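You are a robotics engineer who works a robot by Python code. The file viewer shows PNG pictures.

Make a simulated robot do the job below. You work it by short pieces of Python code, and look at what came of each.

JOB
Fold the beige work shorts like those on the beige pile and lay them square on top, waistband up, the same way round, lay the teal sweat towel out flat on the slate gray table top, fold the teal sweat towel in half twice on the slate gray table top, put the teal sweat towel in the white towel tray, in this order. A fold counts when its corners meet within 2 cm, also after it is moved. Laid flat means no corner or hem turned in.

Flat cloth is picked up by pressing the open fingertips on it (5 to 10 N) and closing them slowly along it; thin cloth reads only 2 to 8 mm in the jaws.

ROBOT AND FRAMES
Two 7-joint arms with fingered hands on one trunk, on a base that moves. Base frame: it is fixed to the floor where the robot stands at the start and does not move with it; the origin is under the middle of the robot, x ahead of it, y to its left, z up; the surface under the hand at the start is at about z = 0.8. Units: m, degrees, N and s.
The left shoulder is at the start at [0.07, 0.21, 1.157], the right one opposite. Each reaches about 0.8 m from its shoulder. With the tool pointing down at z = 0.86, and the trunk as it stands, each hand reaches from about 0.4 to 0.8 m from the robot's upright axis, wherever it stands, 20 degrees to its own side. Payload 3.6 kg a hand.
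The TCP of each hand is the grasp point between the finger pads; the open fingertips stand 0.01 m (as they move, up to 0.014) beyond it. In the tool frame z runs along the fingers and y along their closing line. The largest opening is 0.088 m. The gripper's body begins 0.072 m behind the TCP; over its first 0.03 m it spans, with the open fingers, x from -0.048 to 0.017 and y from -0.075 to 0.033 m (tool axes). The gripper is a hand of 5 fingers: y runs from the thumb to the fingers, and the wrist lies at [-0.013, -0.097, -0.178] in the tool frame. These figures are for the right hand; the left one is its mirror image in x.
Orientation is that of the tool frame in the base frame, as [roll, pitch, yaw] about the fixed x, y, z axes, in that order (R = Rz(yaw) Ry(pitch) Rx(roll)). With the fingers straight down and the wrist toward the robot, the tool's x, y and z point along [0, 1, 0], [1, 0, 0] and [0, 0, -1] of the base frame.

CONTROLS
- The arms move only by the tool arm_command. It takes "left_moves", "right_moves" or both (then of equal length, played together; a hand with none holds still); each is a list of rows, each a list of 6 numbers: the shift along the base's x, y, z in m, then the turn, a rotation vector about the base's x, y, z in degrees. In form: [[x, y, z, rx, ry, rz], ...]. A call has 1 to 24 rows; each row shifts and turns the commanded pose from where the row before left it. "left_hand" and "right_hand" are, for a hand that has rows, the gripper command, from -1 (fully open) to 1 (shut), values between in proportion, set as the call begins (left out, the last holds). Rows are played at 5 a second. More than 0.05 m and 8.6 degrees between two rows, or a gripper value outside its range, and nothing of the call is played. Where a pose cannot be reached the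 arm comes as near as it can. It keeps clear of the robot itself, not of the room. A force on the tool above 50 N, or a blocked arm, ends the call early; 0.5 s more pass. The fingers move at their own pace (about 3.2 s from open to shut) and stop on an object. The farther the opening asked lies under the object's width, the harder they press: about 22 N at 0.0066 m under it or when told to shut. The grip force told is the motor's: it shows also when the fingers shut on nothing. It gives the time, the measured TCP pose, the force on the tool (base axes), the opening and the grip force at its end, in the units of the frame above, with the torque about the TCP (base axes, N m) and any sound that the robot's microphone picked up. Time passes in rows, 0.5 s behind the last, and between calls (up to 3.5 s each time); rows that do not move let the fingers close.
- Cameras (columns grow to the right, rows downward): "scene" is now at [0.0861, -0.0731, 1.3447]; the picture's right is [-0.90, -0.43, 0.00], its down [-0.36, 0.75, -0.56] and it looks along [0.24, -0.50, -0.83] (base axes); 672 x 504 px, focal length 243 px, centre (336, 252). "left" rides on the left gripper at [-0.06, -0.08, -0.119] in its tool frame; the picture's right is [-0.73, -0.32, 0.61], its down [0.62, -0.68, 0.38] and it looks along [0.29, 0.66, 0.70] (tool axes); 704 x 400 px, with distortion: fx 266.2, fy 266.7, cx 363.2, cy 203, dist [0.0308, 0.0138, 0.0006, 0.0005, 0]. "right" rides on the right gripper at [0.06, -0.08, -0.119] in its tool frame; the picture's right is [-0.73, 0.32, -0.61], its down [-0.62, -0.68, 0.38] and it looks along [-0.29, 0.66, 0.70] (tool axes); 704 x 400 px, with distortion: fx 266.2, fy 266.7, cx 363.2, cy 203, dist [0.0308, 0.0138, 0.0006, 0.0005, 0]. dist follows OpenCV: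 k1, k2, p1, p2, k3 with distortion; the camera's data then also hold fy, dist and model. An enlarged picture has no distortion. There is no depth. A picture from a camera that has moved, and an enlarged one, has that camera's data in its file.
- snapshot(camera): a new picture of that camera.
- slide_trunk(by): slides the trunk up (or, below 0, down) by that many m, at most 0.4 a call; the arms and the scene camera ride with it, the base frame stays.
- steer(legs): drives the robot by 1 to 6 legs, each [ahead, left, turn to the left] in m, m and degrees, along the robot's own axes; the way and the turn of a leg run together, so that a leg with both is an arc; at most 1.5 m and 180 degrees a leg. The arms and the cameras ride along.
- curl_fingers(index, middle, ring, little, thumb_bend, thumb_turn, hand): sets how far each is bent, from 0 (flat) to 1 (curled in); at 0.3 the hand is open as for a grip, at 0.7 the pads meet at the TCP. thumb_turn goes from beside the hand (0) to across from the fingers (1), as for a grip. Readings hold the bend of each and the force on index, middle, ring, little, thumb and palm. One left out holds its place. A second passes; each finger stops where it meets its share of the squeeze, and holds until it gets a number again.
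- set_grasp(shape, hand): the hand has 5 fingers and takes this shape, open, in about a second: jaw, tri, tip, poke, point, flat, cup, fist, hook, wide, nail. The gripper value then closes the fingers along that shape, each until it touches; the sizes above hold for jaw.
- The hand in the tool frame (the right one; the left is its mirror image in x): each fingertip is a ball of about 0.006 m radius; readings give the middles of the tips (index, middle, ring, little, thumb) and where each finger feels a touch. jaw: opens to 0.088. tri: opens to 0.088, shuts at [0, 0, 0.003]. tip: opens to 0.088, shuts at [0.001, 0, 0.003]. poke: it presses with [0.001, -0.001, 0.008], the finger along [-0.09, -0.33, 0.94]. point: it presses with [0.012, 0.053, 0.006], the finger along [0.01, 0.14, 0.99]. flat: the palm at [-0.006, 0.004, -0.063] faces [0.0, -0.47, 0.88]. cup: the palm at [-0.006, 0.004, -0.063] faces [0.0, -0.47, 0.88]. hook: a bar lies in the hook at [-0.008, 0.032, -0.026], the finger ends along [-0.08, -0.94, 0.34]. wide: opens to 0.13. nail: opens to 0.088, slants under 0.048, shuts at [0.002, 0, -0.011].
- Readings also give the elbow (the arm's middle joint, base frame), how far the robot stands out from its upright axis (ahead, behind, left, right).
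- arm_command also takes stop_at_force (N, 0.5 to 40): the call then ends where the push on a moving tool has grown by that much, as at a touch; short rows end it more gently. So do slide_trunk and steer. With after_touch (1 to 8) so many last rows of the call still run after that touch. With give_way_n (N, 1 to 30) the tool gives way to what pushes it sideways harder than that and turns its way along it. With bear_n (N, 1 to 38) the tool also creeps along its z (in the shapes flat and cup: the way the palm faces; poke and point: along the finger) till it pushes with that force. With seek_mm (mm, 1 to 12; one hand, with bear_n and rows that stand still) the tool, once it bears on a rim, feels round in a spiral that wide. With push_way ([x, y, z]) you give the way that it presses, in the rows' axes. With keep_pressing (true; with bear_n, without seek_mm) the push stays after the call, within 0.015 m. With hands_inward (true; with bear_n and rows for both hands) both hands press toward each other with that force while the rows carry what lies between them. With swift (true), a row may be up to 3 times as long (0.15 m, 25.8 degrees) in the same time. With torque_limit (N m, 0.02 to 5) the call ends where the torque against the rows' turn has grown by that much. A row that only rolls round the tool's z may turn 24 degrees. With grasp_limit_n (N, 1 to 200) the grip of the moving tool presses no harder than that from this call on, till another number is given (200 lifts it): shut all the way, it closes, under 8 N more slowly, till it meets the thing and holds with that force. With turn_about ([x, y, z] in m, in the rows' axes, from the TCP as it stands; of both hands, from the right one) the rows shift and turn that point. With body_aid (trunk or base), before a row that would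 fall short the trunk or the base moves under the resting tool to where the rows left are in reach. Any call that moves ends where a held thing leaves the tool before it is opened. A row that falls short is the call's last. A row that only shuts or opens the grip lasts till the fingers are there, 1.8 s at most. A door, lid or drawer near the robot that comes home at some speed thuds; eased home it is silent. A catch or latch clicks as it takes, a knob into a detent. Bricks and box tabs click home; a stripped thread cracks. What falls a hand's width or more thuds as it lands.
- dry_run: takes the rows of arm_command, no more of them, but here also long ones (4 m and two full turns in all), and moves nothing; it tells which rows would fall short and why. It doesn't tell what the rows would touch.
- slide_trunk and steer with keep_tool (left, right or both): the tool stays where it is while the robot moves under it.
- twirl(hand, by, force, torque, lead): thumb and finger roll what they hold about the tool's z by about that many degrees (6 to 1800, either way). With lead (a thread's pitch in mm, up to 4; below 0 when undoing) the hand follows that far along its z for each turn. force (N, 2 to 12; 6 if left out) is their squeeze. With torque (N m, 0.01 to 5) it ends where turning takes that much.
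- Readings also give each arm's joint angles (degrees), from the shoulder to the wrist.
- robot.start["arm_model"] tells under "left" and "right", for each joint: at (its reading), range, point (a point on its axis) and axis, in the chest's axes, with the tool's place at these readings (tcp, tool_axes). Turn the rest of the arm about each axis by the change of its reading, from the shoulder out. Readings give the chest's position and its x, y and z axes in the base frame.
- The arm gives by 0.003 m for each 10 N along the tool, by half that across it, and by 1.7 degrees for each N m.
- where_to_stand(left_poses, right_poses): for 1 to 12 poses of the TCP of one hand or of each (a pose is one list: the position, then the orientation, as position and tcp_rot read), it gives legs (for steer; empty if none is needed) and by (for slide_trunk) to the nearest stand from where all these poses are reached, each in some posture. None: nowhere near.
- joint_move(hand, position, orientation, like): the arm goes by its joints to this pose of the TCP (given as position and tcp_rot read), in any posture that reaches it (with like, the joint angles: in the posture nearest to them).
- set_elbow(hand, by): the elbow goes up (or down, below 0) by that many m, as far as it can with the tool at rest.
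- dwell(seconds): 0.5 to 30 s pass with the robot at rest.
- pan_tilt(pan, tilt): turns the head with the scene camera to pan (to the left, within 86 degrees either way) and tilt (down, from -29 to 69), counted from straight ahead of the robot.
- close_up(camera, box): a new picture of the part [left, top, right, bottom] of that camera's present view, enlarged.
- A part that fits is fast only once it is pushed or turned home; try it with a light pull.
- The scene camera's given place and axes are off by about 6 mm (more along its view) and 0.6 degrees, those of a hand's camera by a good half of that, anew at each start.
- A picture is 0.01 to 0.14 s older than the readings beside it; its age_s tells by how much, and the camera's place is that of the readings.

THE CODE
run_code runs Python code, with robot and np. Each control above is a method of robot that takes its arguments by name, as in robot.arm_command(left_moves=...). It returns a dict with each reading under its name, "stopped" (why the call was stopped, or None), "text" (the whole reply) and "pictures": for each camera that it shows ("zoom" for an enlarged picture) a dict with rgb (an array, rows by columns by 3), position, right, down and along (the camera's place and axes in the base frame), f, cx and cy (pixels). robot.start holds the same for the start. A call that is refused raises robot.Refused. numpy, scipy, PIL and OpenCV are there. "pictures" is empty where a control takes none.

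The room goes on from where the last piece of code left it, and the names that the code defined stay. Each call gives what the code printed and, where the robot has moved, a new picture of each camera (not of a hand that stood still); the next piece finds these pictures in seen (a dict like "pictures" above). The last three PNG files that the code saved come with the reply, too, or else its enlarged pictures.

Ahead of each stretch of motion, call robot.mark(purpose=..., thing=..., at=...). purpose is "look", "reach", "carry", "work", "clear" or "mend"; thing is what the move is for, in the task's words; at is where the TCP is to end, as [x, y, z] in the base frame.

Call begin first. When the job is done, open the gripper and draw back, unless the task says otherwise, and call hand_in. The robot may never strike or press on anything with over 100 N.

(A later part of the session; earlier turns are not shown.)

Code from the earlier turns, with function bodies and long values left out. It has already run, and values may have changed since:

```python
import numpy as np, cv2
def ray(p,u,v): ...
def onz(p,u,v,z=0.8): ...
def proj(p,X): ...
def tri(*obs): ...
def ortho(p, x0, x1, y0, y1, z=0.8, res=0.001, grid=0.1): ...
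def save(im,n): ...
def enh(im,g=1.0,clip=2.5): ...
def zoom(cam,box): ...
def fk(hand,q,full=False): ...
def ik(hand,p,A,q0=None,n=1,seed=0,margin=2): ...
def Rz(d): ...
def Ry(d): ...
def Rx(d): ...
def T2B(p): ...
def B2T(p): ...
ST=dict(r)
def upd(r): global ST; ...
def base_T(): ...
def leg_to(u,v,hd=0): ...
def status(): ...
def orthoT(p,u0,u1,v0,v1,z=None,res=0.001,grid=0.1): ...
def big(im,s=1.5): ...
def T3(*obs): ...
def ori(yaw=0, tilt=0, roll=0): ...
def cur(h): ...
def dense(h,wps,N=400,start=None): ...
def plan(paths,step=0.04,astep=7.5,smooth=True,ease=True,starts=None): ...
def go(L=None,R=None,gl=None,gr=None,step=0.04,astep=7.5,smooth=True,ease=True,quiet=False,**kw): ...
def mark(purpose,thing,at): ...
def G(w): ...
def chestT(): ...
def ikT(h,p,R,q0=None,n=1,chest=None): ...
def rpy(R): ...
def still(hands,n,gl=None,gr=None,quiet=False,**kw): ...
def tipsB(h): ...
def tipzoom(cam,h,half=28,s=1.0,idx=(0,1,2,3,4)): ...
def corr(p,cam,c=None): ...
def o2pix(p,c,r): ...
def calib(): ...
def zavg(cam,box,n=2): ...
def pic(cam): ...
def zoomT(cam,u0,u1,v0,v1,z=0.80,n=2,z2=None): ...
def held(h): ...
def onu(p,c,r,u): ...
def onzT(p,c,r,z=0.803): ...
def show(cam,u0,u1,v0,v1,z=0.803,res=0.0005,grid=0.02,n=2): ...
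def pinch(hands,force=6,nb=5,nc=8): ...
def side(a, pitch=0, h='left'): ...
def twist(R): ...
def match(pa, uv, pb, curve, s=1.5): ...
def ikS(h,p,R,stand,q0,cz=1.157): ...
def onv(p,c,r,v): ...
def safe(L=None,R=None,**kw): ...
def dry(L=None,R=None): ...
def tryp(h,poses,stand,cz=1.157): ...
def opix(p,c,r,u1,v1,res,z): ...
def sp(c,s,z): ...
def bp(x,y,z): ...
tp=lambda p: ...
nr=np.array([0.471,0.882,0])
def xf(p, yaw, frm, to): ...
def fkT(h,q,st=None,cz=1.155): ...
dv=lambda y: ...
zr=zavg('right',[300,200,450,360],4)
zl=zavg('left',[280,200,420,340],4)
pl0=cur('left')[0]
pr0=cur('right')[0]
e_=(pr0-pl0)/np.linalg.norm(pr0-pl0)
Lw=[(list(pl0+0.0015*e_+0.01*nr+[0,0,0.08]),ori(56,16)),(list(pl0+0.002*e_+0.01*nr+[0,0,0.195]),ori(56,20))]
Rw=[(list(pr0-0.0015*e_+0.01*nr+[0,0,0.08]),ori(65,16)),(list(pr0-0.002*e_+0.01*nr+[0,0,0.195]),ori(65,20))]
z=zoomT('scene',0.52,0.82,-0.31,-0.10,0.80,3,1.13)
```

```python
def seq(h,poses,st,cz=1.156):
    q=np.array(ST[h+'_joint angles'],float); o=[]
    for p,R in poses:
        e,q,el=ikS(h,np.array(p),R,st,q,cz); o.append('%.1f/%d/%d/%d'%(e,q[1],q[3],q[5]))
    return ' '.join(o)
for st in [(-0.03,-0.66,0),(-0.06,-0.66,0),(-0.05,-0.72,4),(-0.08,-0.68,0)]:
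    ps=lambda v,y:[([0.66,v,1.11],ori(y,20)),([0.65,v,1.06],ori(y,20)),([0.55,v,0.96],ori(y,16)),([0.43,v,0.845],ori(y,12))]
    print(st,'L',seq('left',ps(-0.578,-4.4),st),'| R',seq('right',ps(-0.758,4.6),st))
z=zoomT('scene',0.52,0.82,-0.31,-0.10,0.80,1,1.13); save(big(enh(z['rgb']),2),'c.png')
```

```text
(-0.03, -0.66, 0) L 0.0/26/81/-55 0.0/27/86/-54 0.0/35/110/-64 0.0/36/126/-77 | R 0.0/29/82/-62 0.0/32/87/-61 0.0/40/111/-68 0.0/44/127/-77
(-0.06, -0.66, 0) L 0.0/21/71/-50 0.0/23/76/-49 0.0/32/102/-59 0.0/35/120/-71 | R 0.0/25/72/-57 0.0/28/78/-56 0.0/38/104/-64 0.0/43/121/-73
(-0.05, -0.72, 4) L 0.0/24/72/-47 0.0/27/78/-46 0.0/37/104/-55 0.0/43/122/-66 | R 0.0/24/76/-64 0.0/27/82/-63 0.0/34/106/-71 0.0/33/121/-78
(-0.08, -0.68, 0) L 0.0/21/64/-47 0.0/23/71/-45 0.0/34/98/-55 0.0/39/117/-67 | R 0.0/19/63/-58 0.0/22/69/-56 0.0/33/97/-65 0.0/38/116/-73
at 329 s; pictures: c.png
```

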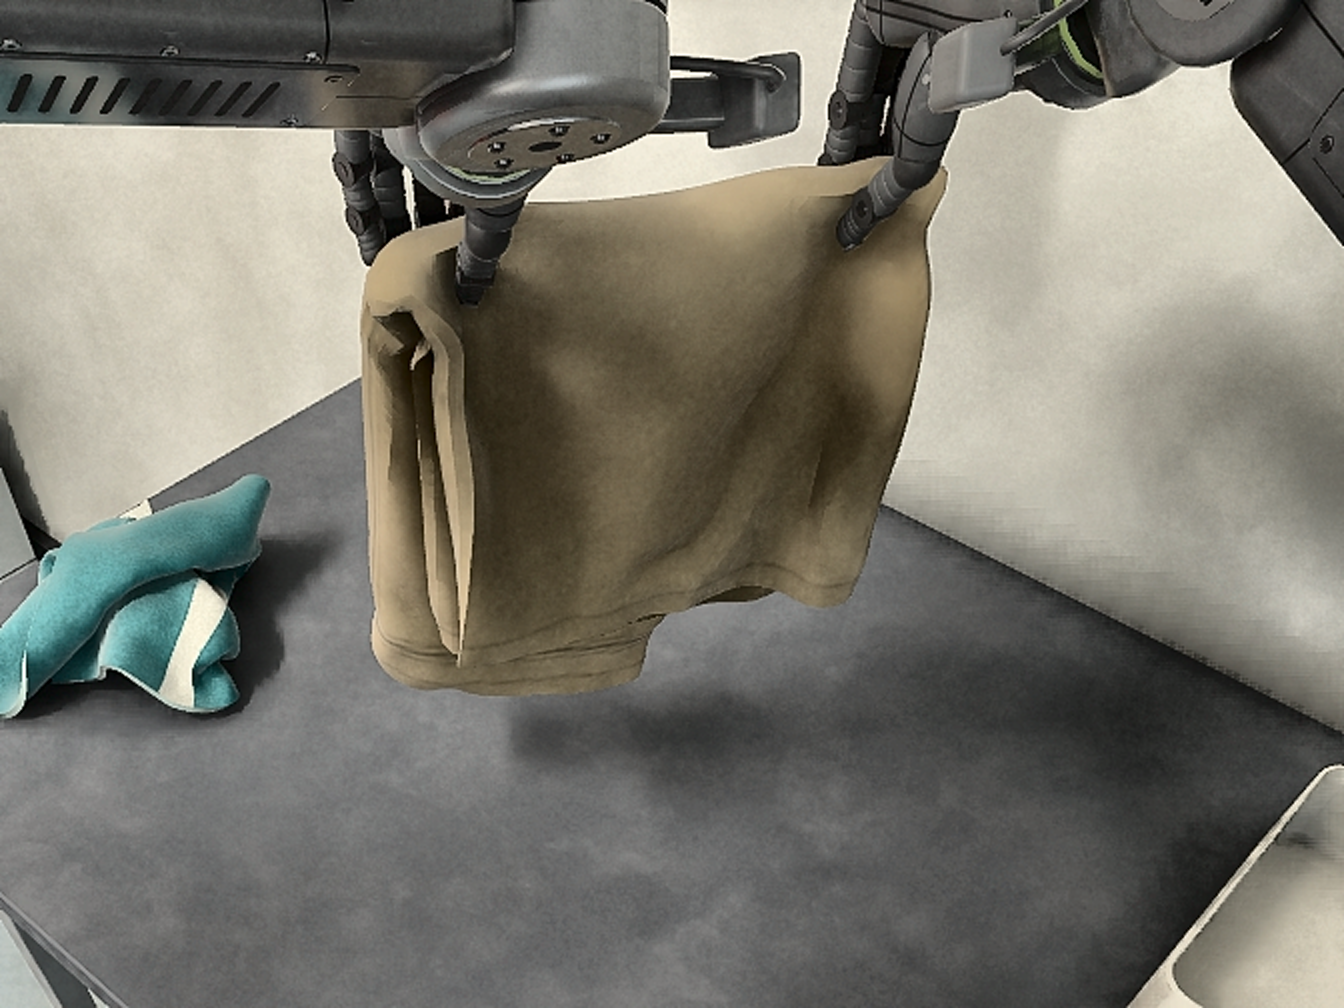

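```python
SB=(-0.06,-0.66,0); lg=leg_to(*SB); print(lg)
b0=np.array(base_T()); pl0=cur('left')[0]; pr0=cur('right')[0]; e_=(pr0-pl0)/np.linalg.norm(pr0-pl0)
pts=[pl0-0.045*e_,pr0-0.02*e_,pr0+0.07*e_]
for s in np.linspace(0,1,11):
    t=np.radians(lg[2]*s); V=np.eye(2) if abs(t)<1e-6 else np.array([[np.sin(t),-(1-np.cos(t))],[1-np.cos(t),np.sin(t)]])/t
    d=Rz(b0[2])[:2,:2]@V@(np.array(lg[:2])*s); b=(b0[0]+d[0],b0[1]+d[1],b0[2]+lg[2]*s)
    print(np.round(b,2),[np.round(xf(p,0,b0,b)[0][:2],3) for p in pts])
# hang lengths
n_=np.array([-e_[1],e_[0],0])
def onplane(p,c,r,p0,n_):
    o=B2T(p['position']); d=onzT(p,c,r,0.5)-o; return o+d*((p0-o)@n_)/(d@n_)
for nm,c,r,o in [('waist centre',385,678,0.01),('waist outer',638,680,0.01),('hem inner',460,667,-0.02),('hem outer',848,603,-0.02)]:
    q=onplane(z,c/2,r/2,pl0+o*n_,n_); print(nm,round((q-pl0)@e_,3),round(q[2]-pl0[2],3))
```

```text
[-0.18467603296005028, 0.005642177365837989, -43.04367192820182]
[ 0.11 -0.6  43.04] [array([ 0.555, -0.126]), array([ 0.734, -0.227]), array([ 0.812, -0.271])]
[ 0.1  -0.61 38.74] [array([ 0.575, -0.172]), array([ 0.746, -0.287]), array([ 0.82 , -0.337])]
[ 0.08 -0.62 34.43] [array([ 0.591, -0.22 ]), array([ 0.753, -0.347]), array([ 0.824, -0.402])]
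[ 0.06 -0.63 30.13] [array([ 0.604, -0.269]), array([ 0.756, -0.407]), array([ 0.822, -0.468])]
[ 0.05 -0.64 25.83] [array([ 0.613, -0.318]), array([ 0.754, -0.468]), array([ 0.815, -0.534])]
[ 0.03 -0.65 21.52] [array([ 0.619, -0.369]), array([ 0.748, -0.528]), array([ 0.804, -0.598])]
[ 0.01 -0.65 17.22] [array([ 0.62 , -0.419]), array([ 0.737, -0.588]), array([ 0.788, -0.662])]
[-0.   -0.66 12.91] [array([ 0.618, -0.47 ]), array([ 0.721, -0.647]), array([ 0.767, -0.725])]
[-0.02 -0.66  8.61] [array([ 0.612, -0.52 ]), array([ 0.702, -0.704]), array([ 0.741, -0.785])]
[-0.04 -0.66  4.3 ] [array([ 0.602, -0.569]), array([ 0.678, -0.76 ]), array([ 0.711, -0.844])]
[-0.06 -0.66  0.  ] [array([ 0.588, -0.618]), array([ 0.65 , -0.814]), array([ 0.677, -0.9  ])]
waist centre -0.049 -0.204
waist outer 0.114 -0.248
hem inner -0.012 -0.183
hem outer 0.231 -0.199
at 329 s; pictures: none, as the robot has not moved
```

```python
W=np.linalg.norm(pr0-pl0); print(W)
vL=-0.578
tL,yL=xf([0.63,vL,1.14],-4.4,SB,b0); tR,yR=xf([0.63,vL-W,1.14],4.6,SB,b0)
def pair(mid,yaw,t,W=W,dl=-4.4,dr=4.6):
    e=np.array([np.sin(np.radians(yaw)),-np.cos(np.radians(yaw)),0]); mid=np.array(mid,float)
    return (list(mid-e*W/2),ori(yaw+dl,t)),(list(mid+e*W/2),ori(yaw+dr,t))
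m0=(pl0+pr0)/2; m1=(np.array(tL)+np.array(tR))/2
ws=[pair(m0+(m1-m0)*s+[0,0,0.03*(min(1,2*s)-s)],60.4+(b0[2]-60.4)*s,20) for s in(0.33,0.66,1)]
mark('carry','beige work shorts',[0.63,vL,1.14])
safe([w[0] for w in ws],[w[1] for w in ws],step=0.025,astep=4,quiet=True)
r=upd(robot.steer(legs=[leg_to(*SB)])); print(r['stopped']); status(); print(held('left'),held('right'))
```

```text
0.18035897537965787
every row is in reach
["left joints allow a turn about the tool's z of: [90.0, -70.0]", "right joints allow a turn about the tool's z of: [80.0, -90.0]"]
None
t 334.8 base T [-0.058 -0.66   0.144] chest z 1.1547 stopped None
  left T [ 0.6302 -0.5726  1.139 ] rot [160.0, 0.1, 69.4] F [-0.6, -0.4, -1.4] w 0.0019 g 21.7 ff [0.2, 0.1, 0.0, 0.0, 0.0, 0.0] q [117.4, 25.5, -109.6, 82.3, 64.6, -53.3, 66.7]
  right T [ 0.6314 -0.7521  1.1399] rot [159.8, 0.0, 78.2] F [1.2, 0.7, -0.5] w 0.0 g 22.2 ff [0.0, 0.0, 0.1, 0.0, 0.0, 0.0] q [93.5, 28.7, -72.9, 83.4, 47.3, -70.9, 50.8]
gap 0.0161/0.0113 grip 21.7 gap 0.0188/0.0161 grip 22.2
at 335 s; pictures: scene, right, left
```

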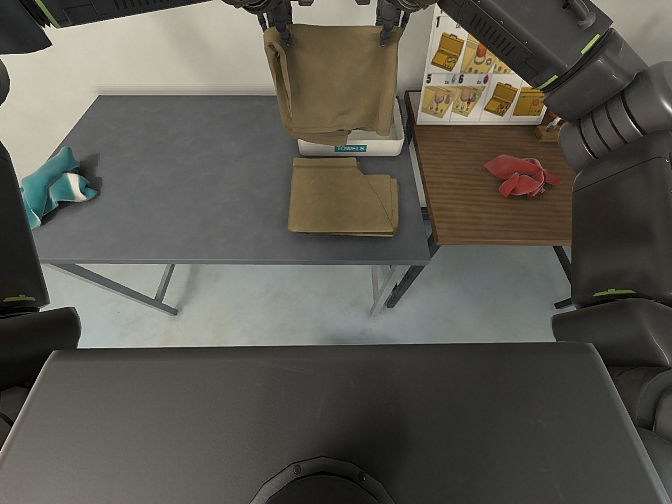

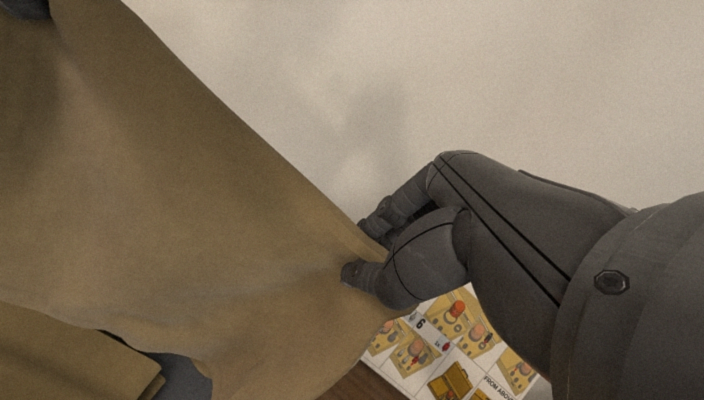

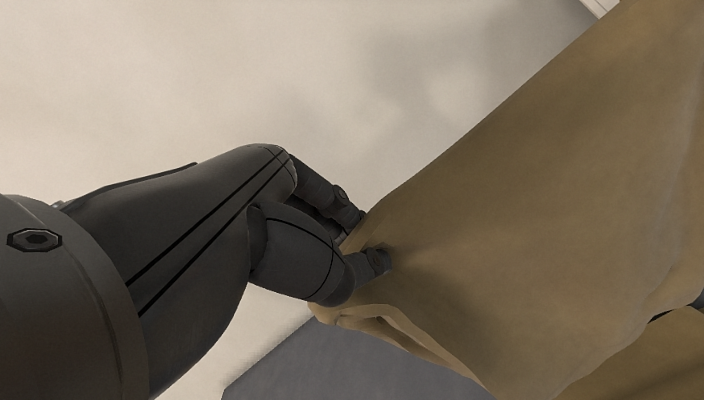

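```python
z=zavg('scene',[240,5,440,245],2); save(big(enh(z['rgb']),2),'a.png')
save(orthoT(z,0.34,0.74,-0.9,-0.48,0.826,0.0005,0.02),'b.png')
print(held('left'),held('right'))
```

```text
gap 0.0161/0.0113 grip 21.7 gap 0.0188/0.0161 grip 22.2
at 338 s; pictures: a.png, b.png
```

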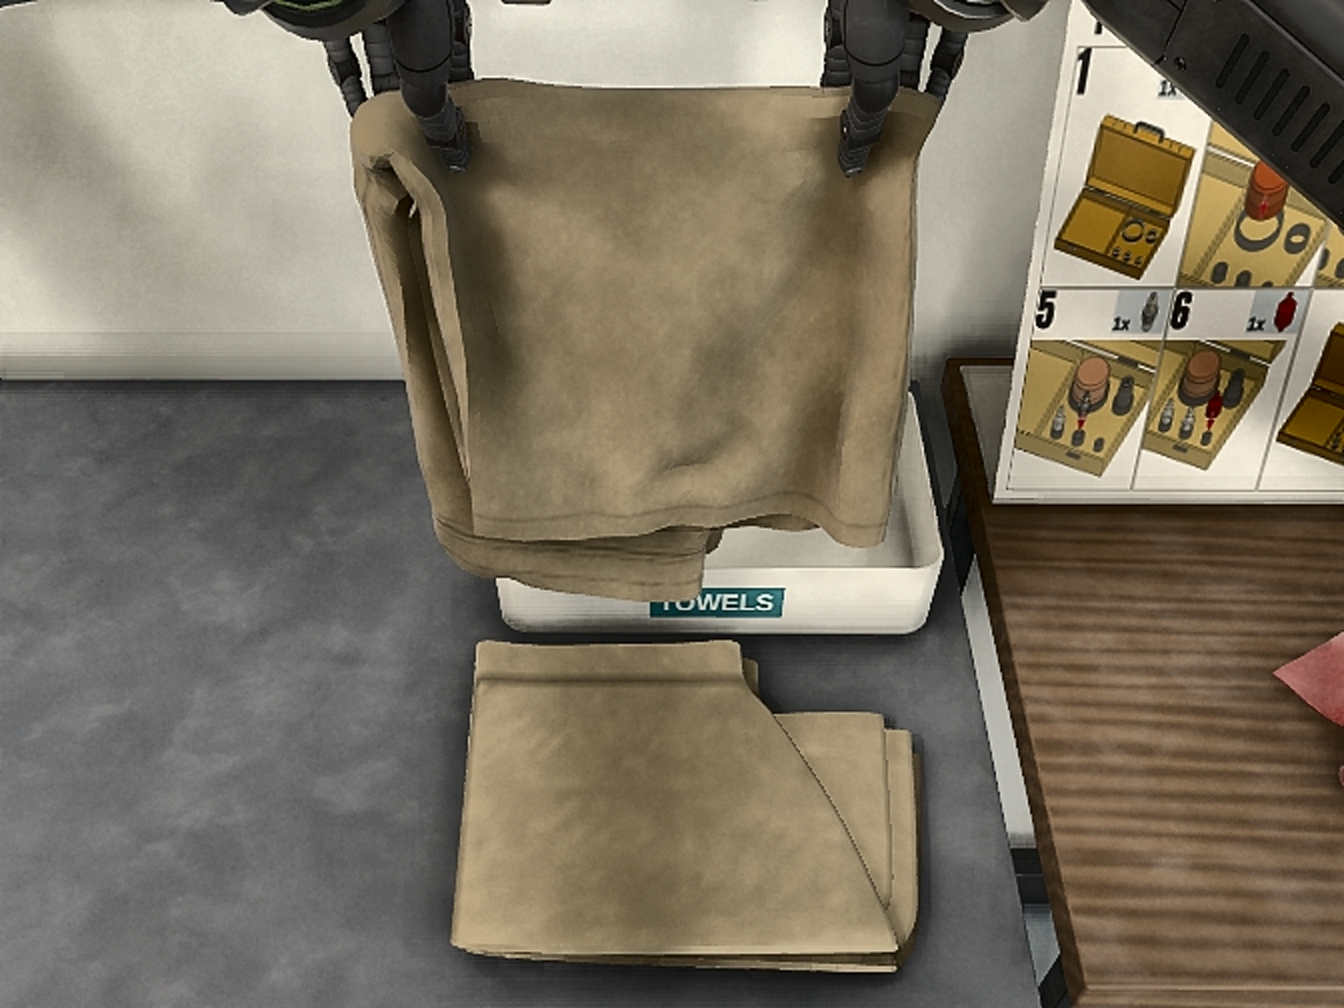

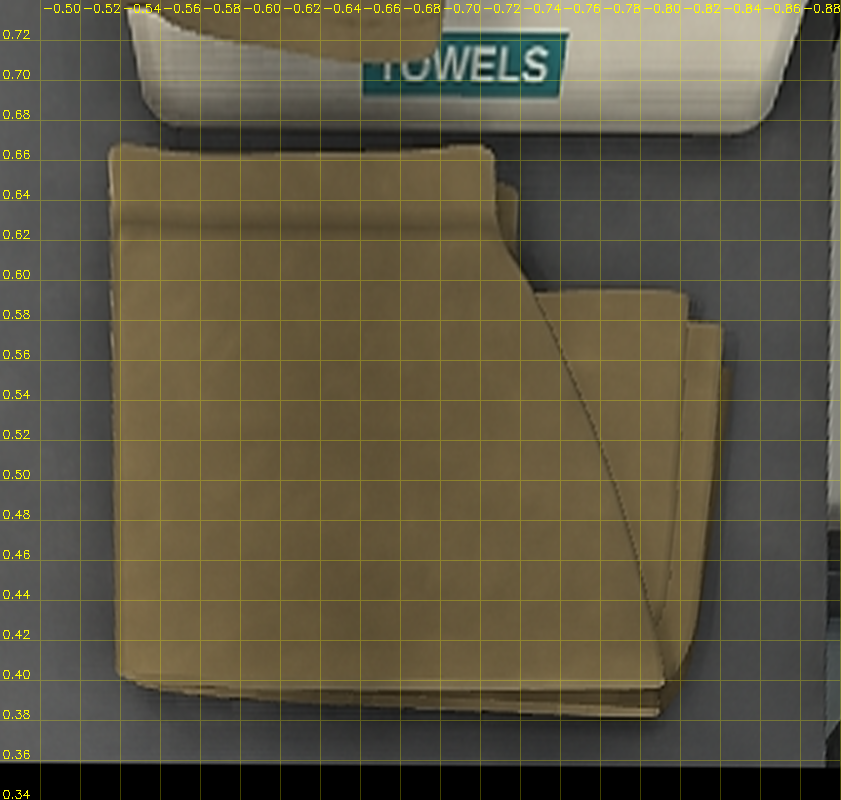

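```python
vm=-0.673
prof=[(0.652,1.105,20),(0.655,1.075,20),(0.643,1.048,20),(0.620,1.025,19),(0.585,1.002,18)]
ws=[pair([u_,vm,z_],0.3,t) for u_,z_,t in prof]
mark('carry','beige work shorts',[0.444,vm+W/2,0.848])
safe([w[0] for w in ws],[w[1] for w in ws],step=0.014)
print(held('left'),held('right'))
z=zavg('scene',[250,50,420,245],1); save(big(enh(z['rgb']),2),'a.png')
```

```text
every row is in reach
["left joints allow a turn about the tool's z of: [40.0, -90.0]", "right joints allow a turn about the tool's z of: [100.0, -110.0]"]
t 341.3 base T [-0.059 -0.66   0.144] chest z 1.1545 stopped None
  left T [ 0.584  -0.5827  1.0026] rot [161.9, -0.1, 69.2] F [0.1, -0.9, -0.3] w 0.0019 g 21.6 ff [0.0, 0.0, 0.0, 0.0, 0.0, 0.0] q [107.2, 28.4, -114.8, 97.7, 43.7, -55.2, 88.2]
  right T [ 0.5846 -0.7634  1.0019] rot [162.0, -0.2, 78.4] F [1.3, 0.9, -0.1] w 0.0 g 22.6 ff [0.1, 0.0, 0.0, 0.0, 0.0, 0.0] q [78.9, 37.5, -77.4, 100.2, 34.6, -67.6, 63.5]
gap 0.0161/0.0113 grip 21.6 gap 0.0177/0.0161 grip 22.6
at 341 s; pictures: scene, right, left, a.png
```

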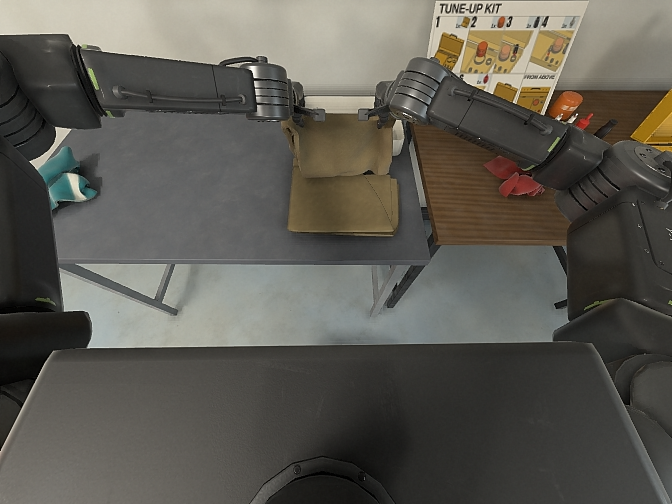

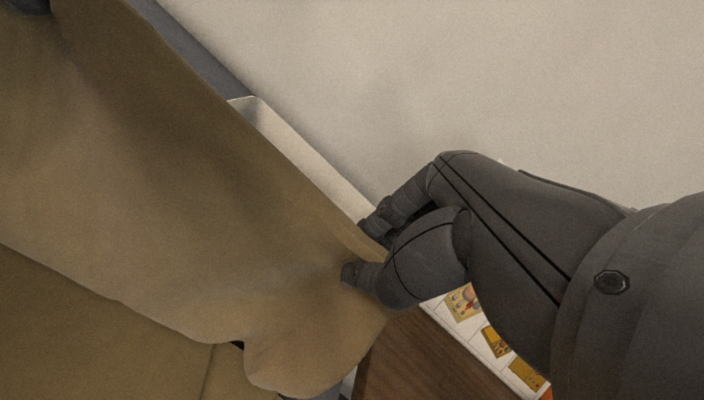

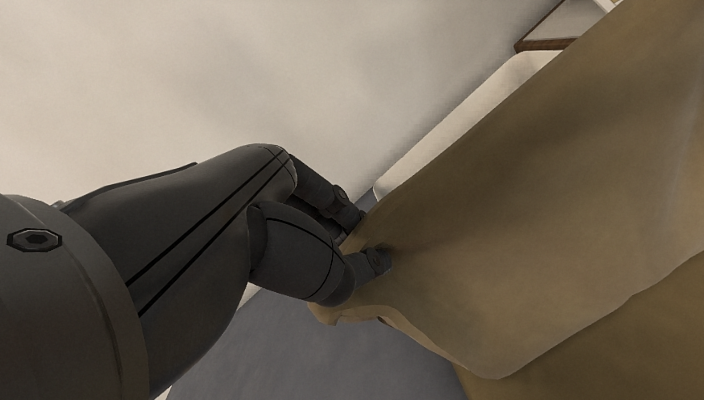

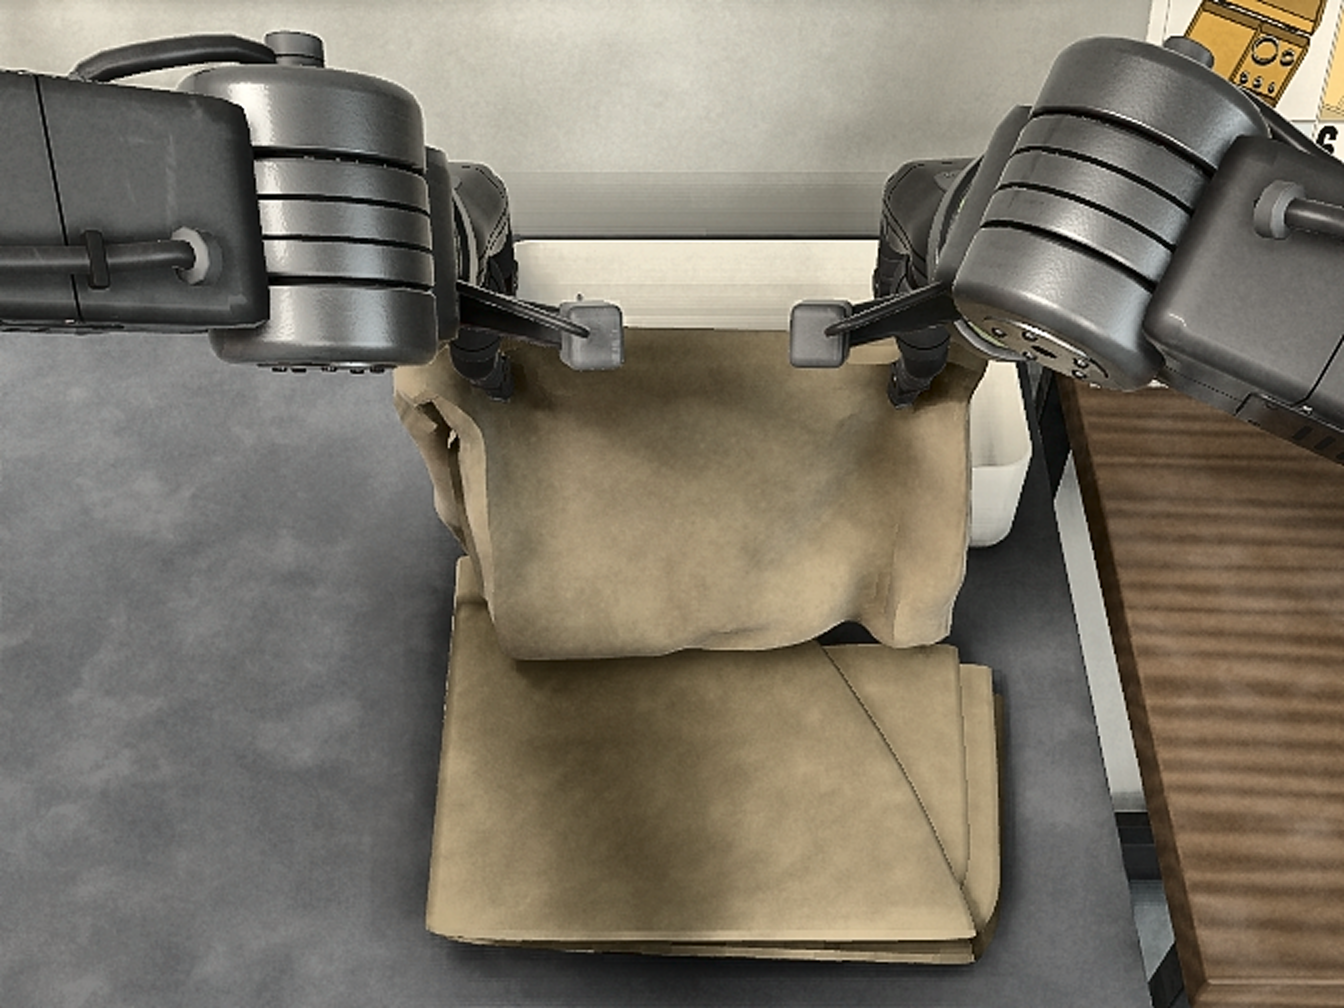

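```python
prof=[(0.54,0.967,16),(0.495,0.917,14),(0.465,0.878,13),(0.449,0.853,12)]
ws=[pair([u_,vm,z_],0.3,t) for u_,z_,t in prof]
safe([w[0] for w in ws],[w[1] for w in ws],step=0.014)
print(held('left'),held('right'))
z=zoomT('scene',0.36,0.74,-0.88,-0.48,0.83,2); save(big(enh(z['rgb']),2),'a.png')
save(orthoT(z,0.34,0.74,-0.9,-0.48,0.84,0.0005,0.02),'b.png')
```

```text
every row is in reach
["left joints allow a turn about the tool's z of: [360.0, -80.0]", "right joints allow a turn about the tool's z of: [10.0, -60.0]"]
t 344.9 base T [-0.059 -0.66   0.144] chest z 1.1546 stopped None
  left T [ 0.4478 -0.583   0.854 ] rot [167.8, 0.3, 69.1] F [0.6, -1.1, 2.7] w 0.0015 g 22.2 ff [0.0, 0.0, 0.1, 0.0, 0.0, 0.1] q [92.0, 31.8, -121.7, 118.8, 21.7, -69.1, 109.2]
  right T [ 0.449  -0.7627  0.855 ] rot [168.0, 0.2, 78.0] F [1.2, 0.6, 3.8] w 0.0 g 21.9 ff [0.0, 0.0, 0.1, 0.0, 0.0, 0.1] q [60.9, 44.7, -86.0, 121.1, 15.3, -74.4, 80.7]
gap 0.0162/0.0114 grip 22.2 gap 0.0178/0.0162 grip 21.9
at 345 s; pictures: scene, right, left, a.png, b.png
```

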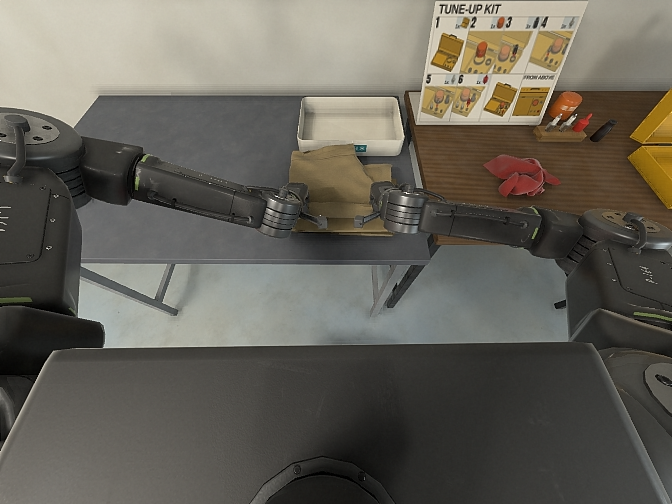

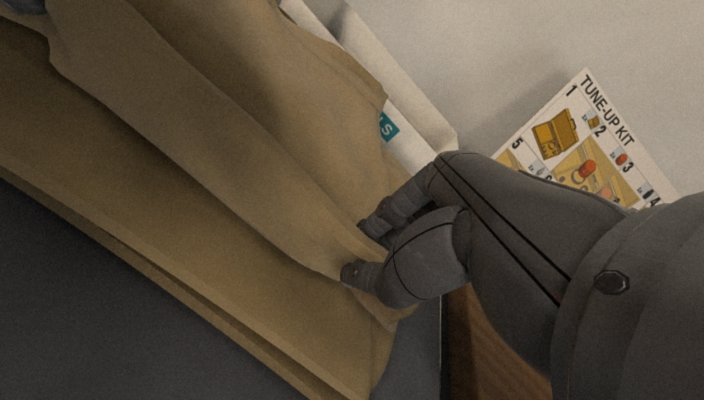

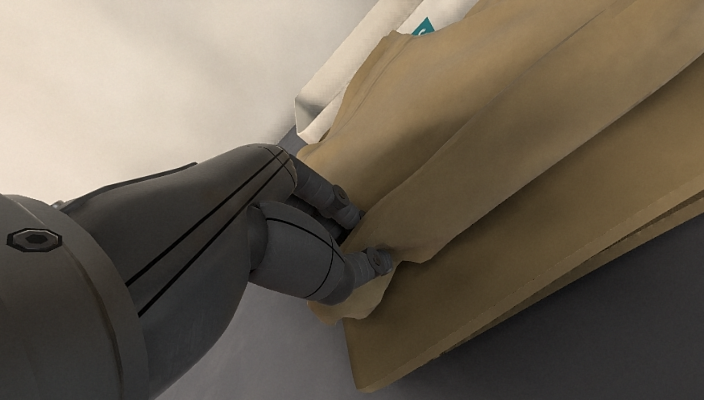

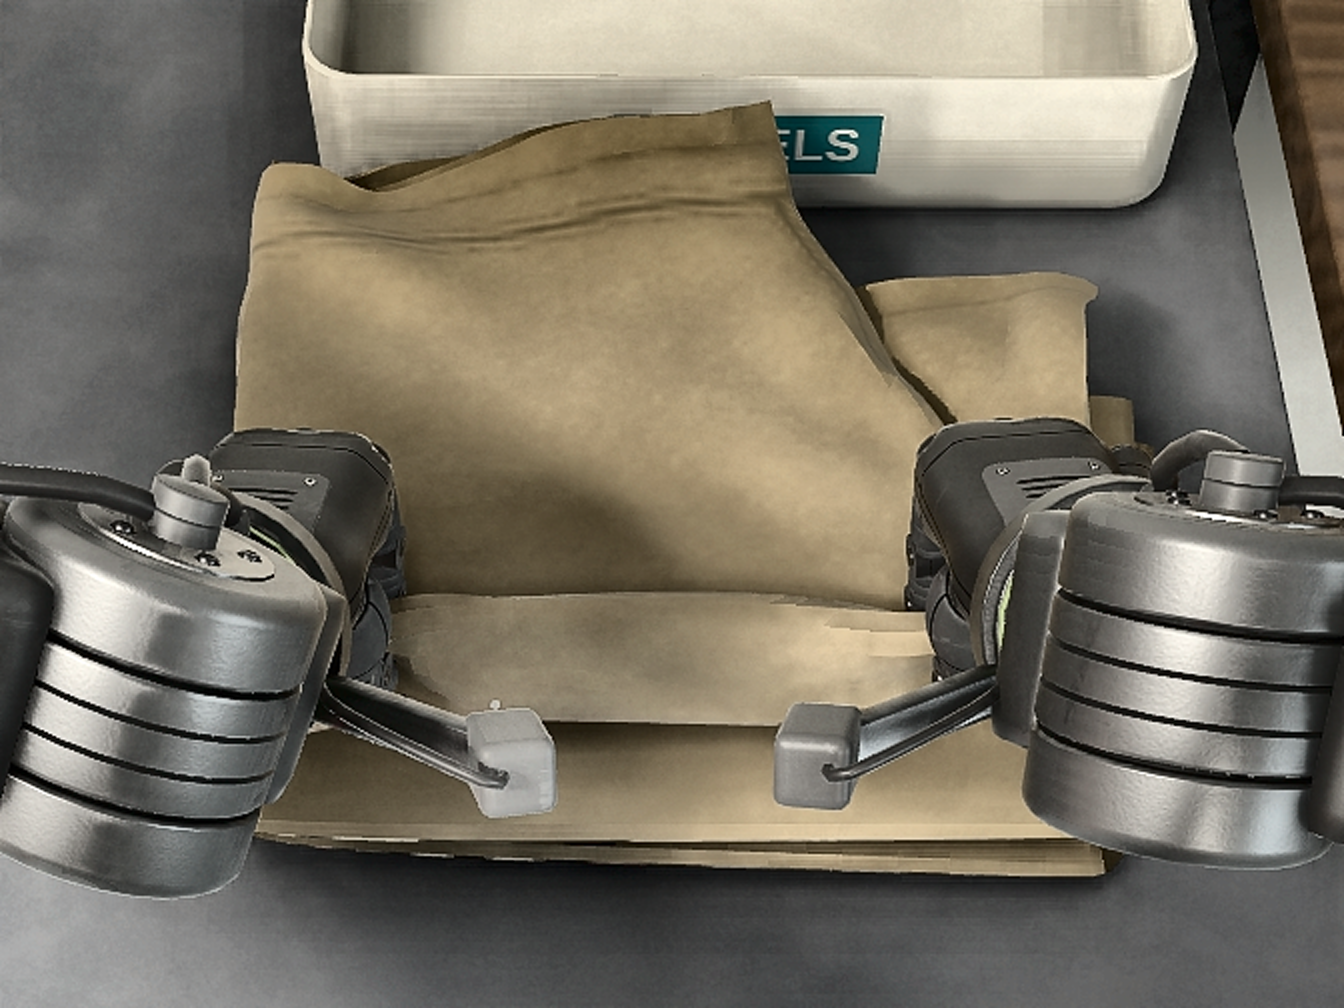

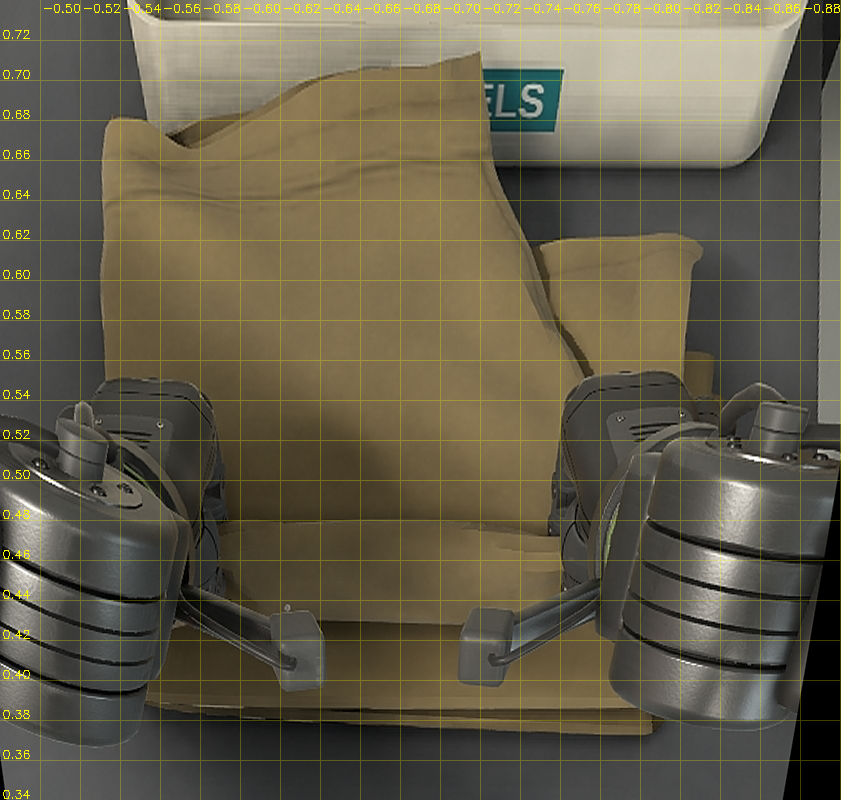

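```python
pl=pic('left'); pr=pic('right'); zs=z
zl=zavg('left',[280,0,704,400],2); zr=zavg('right',[0,0,460,400],2)
for zz in(0.826,0.84):
    o=[orthoT(q,0.36,0.46,-0.84,-0.50,zz,0.0004,0.01) for q in(zs,pl,pr)]
    save(np.vstack([enh(np.array(x)) for x in o]),'a.png' if zz<0.83 else 'b.png')
print('waist outer',T3((zs,772/2,101/2),(pr,389,98)))
print('waist outer L',T3((zs,772/2,101/2),(pl,411,33)))
print('waist centre',T3((zs,272/2,165/2),(pl,298,150)))
```

```text
waist outer (array([ 0.6774, -0.718 ,  0.8682]), array([0.0005, 0.0005]))
waist outer L (array([ 0.6933, -0.7268,  0.8503]), array([0.0087, 0.0087]))
waist centre (array([ 0.6553, -0.5444,  0.8614]), array([0.0034, 0.0034]))
at 345 s; pictures: a.png, b.png
```

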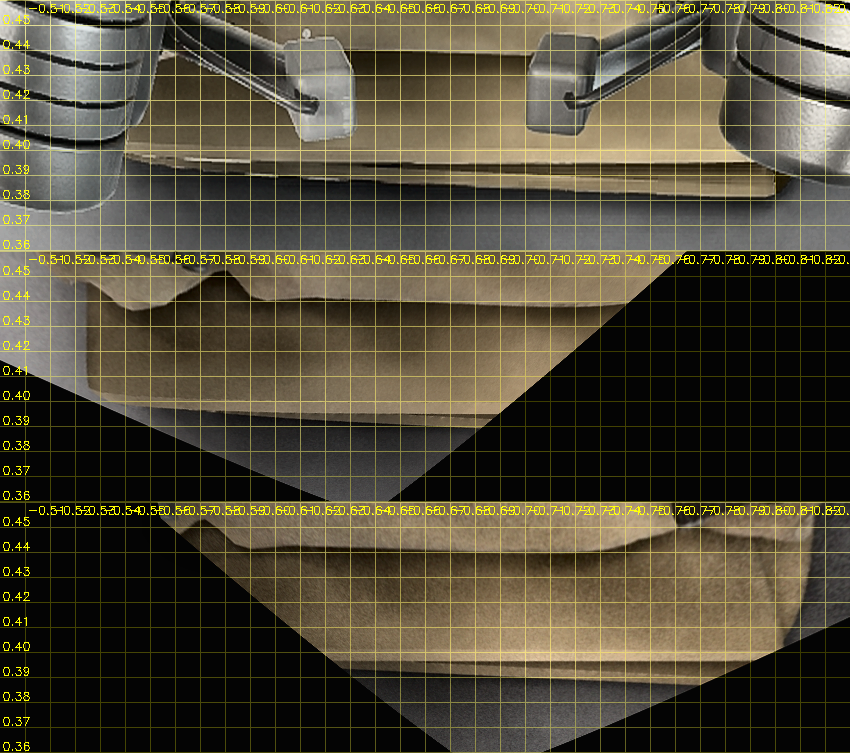

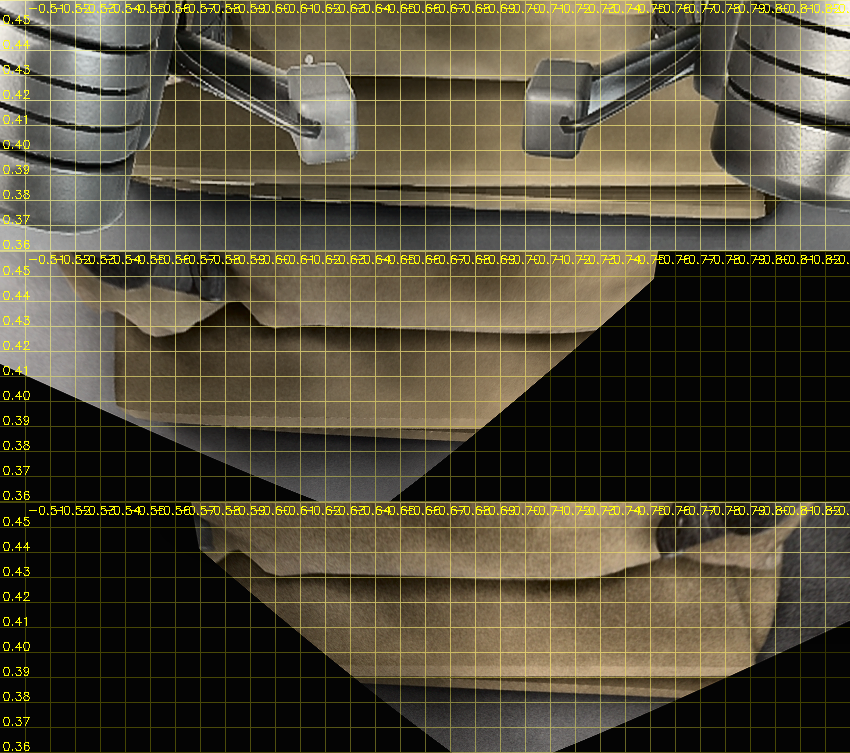

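```python
prof=[(0.446,0.862,12),(0.436,0.864,12),(0.429,0.860,12),(0.428,0.856,12)]
ws=[pair([u_,vm,z_],0.3,t) for u_,z_,t in prof]
mark('carry','beige work shorts',ws[-1][0][0])
safe([w[0] for w in ws],[w[1] for w in ws],step=0.008)
print(held('left'),held('right'))
z=zoomT('scene',0.36,0.74,-0.88,-0.48,0.83,2); save(big(enh(z['rgb']),2),'a.png')
save(orthoT(z,0.34,0.74,-0.9,-0.48,0.845,0.0005,0.02),'b.png')
```

```text
every row is in reach
["left joints allow a turn about the tool's z of: [70.0, -70.0]", "right joints allow a turn about the tool's z of: [10.0, -60.0]"]
t 346.7 base T [-0.058 -0.66   0.144] chest z 1.1548 stopped None
  left T [ 0.4279 -0.5829  0.8556] rot [168.4, -0.2, 69.0] F [1.2, -0.8, 1.7] w 0.0015 g 21.9 ff [0.0, 0.1, 0.0, 0.1, 0.0, 0.0] q [91.7, 32.3, -121.5, 122.7, 21.5, -72.7, 109.8]
  right T [ 0.4291 -0.7632  0.8559] rot [168.0, 0.2, 77.9] F [1.6, 0.9, 2.8] w 0.0 g 22.3 ff [0.0, 0.1, 0.0, 0.0, 0.1, 0.0] q [60.5, 46.0, -87.3, 125.3, 13.8, -76.9, 82.7]
gap 0.0162/0.0114 grip 21.9 gap 0.0162/0.0161 grip 22.3
at 348 s; pictures: scene, right, left, a.png, b.png
```

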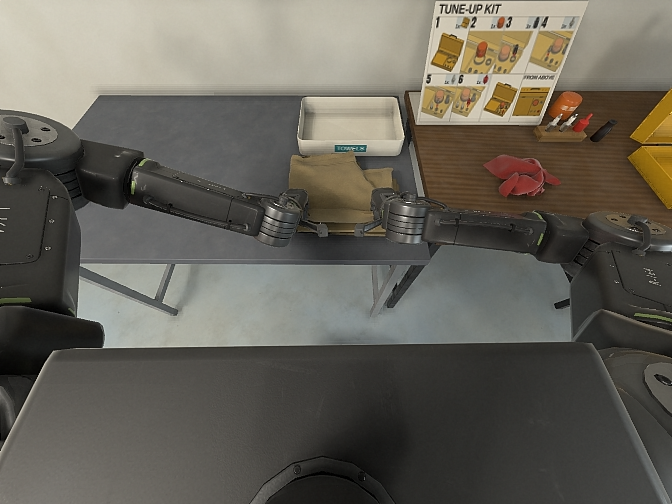

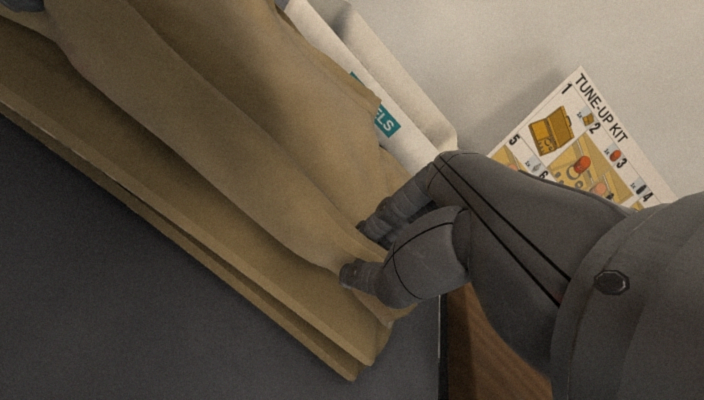

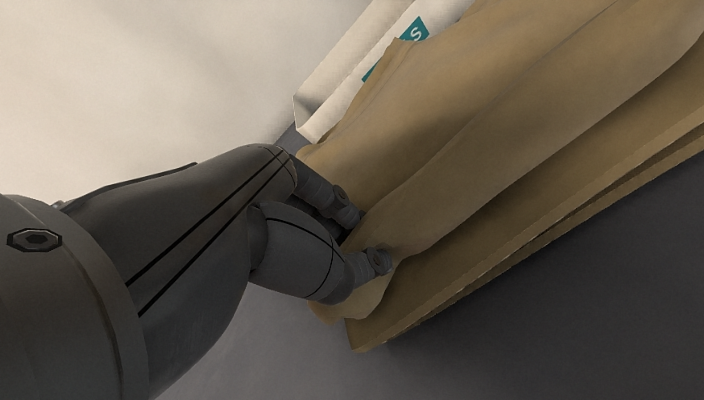

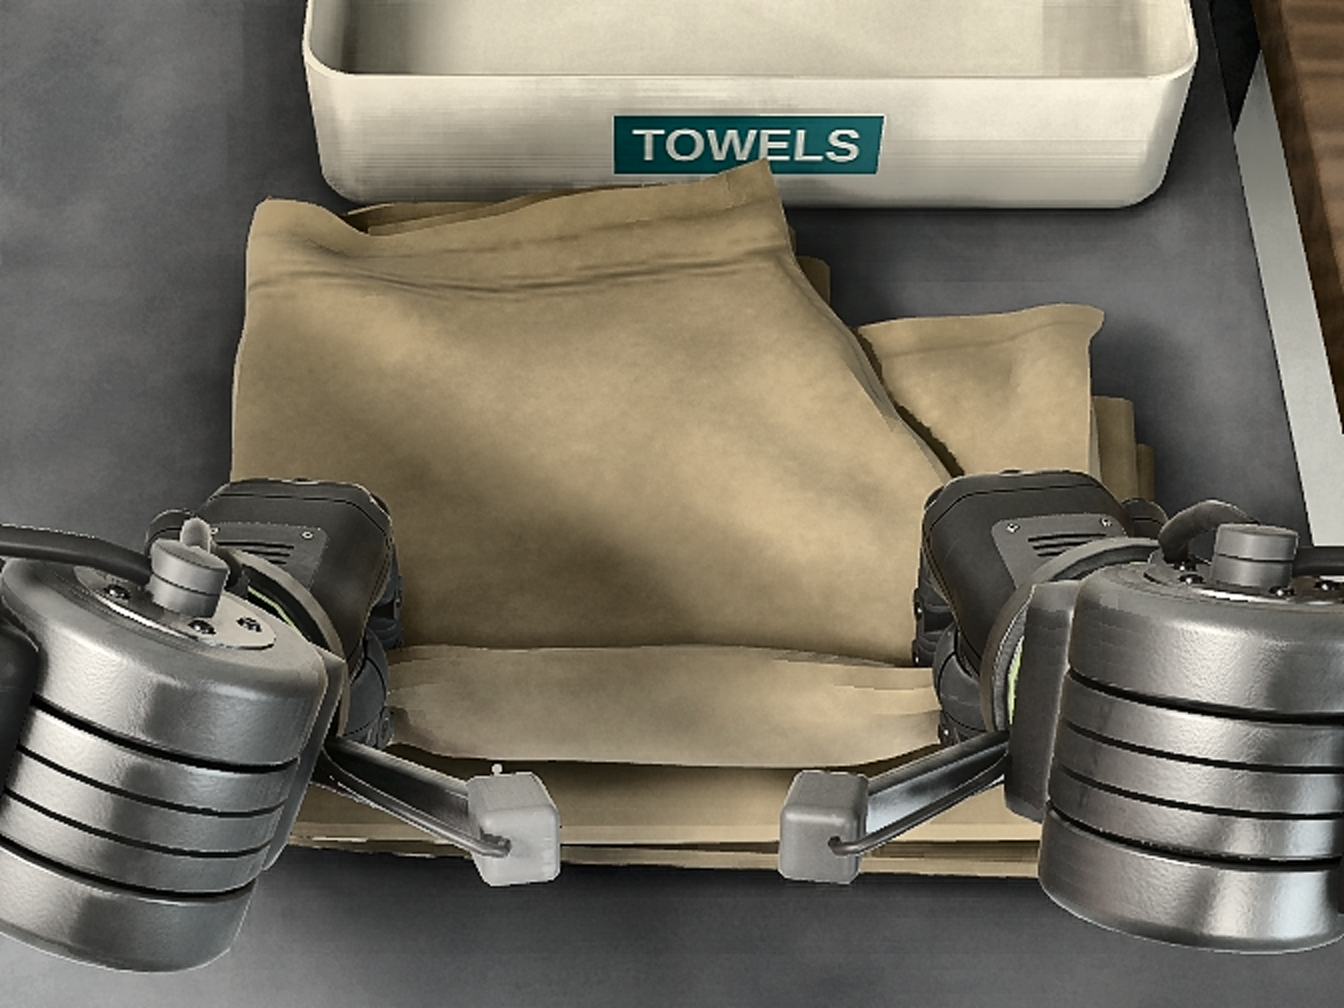

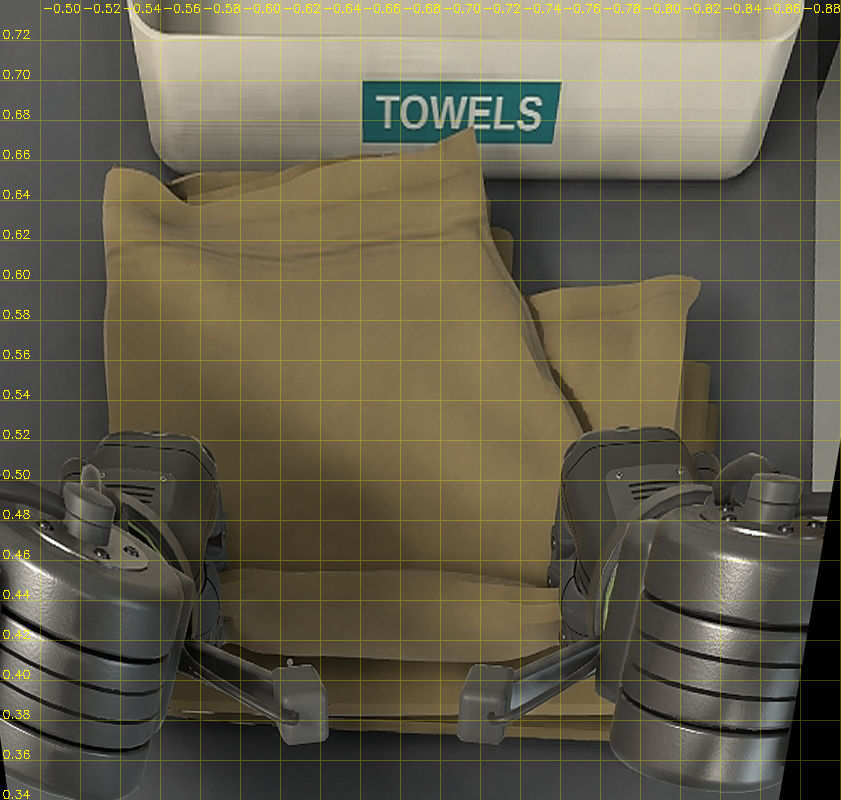

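```python
ws=[pair([0.415,vm,0.861],0.3,12)]
mark('clear','beige work shorts',[0.50,-0.50,0.96])
safe([w[0] for w in ws],[w[1] for w in ws],step=0.0025,gl=G(0.04),gr=G(0.04),quiet=True)
print(held('left'),held('right'))
Lw=[([0.407,vm+W/2,0.872],ori(-4,8)),([0.41,vm+W/2+0.003,0.90],ori(-8,4)),([0.46,-0.53,0.945],ori(-25,4)),([0.52,-0.46,0.96],ori(-40,4))]
Rw=[([0.407,vm-W/2,0.872],ori(5,8)),([0.41,vm-W/2-0.003,0.90],ori(8,4)),([0.44,-0.82,0.95],ori(16,4)),([0.46,-0.88,0.98],ori(20,4))]
safe(Lw,Rw,step=0.025)
z=zoomT('scene',0.36,0.74,-0.88,-0.48,0.83,4); save(big(enh(z['rgb']),2),'a.png')
save(orthoT(z,0.34,0.74,-0.9,-0.48,0.845,0.0005,0.02),'b.png')
```

```text
every row is in reach
["left joints allow a turn about the tool's z of: [70.0, -60.0]", "right joints allow a turn about the tool's z of: [0.0, -70.0]"]
gap 0.0520/0.0526 grip 0.1 gap 0.0535/0.0535 grip 0.1
every row is in reach
["left joints allow a turn about the tool's z of: [70.0, 0.0]", "right joints allow a turn about the tool's z of: [120.0, -110.0]"]
t 354.0 base T [-0.059 -0.66   0.144] chest z 1.1544 stopped None
  left T [ 0.5209 -0.4595  0.96  ] rot [175.7, 0.4, 33.7] F [-0.3, -0.1, 0.2] w 0.0407 g 0.0 ff [0.0, 0.0, 0.1, 0.1, 0.0, 0.0] q [107.6, 53.0, -118.3, 98.1, 97.6, -33.4, 2.1]
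  right T [ 0.4606 -0.8805  0.98  ] rot [175.8, -0.1, 93.4] F [0.6, 0.7, -0.4] w 0.0403 g 0.0 ff [0.0, 0.1, 0.1, 0.0, 0.0, 0.0] q [84.4, 68.3, -84.1, 119.8, 64.3, -57.3, 38.5]
at 354 s; pictures: scene, right, left, a.png, b.png
```

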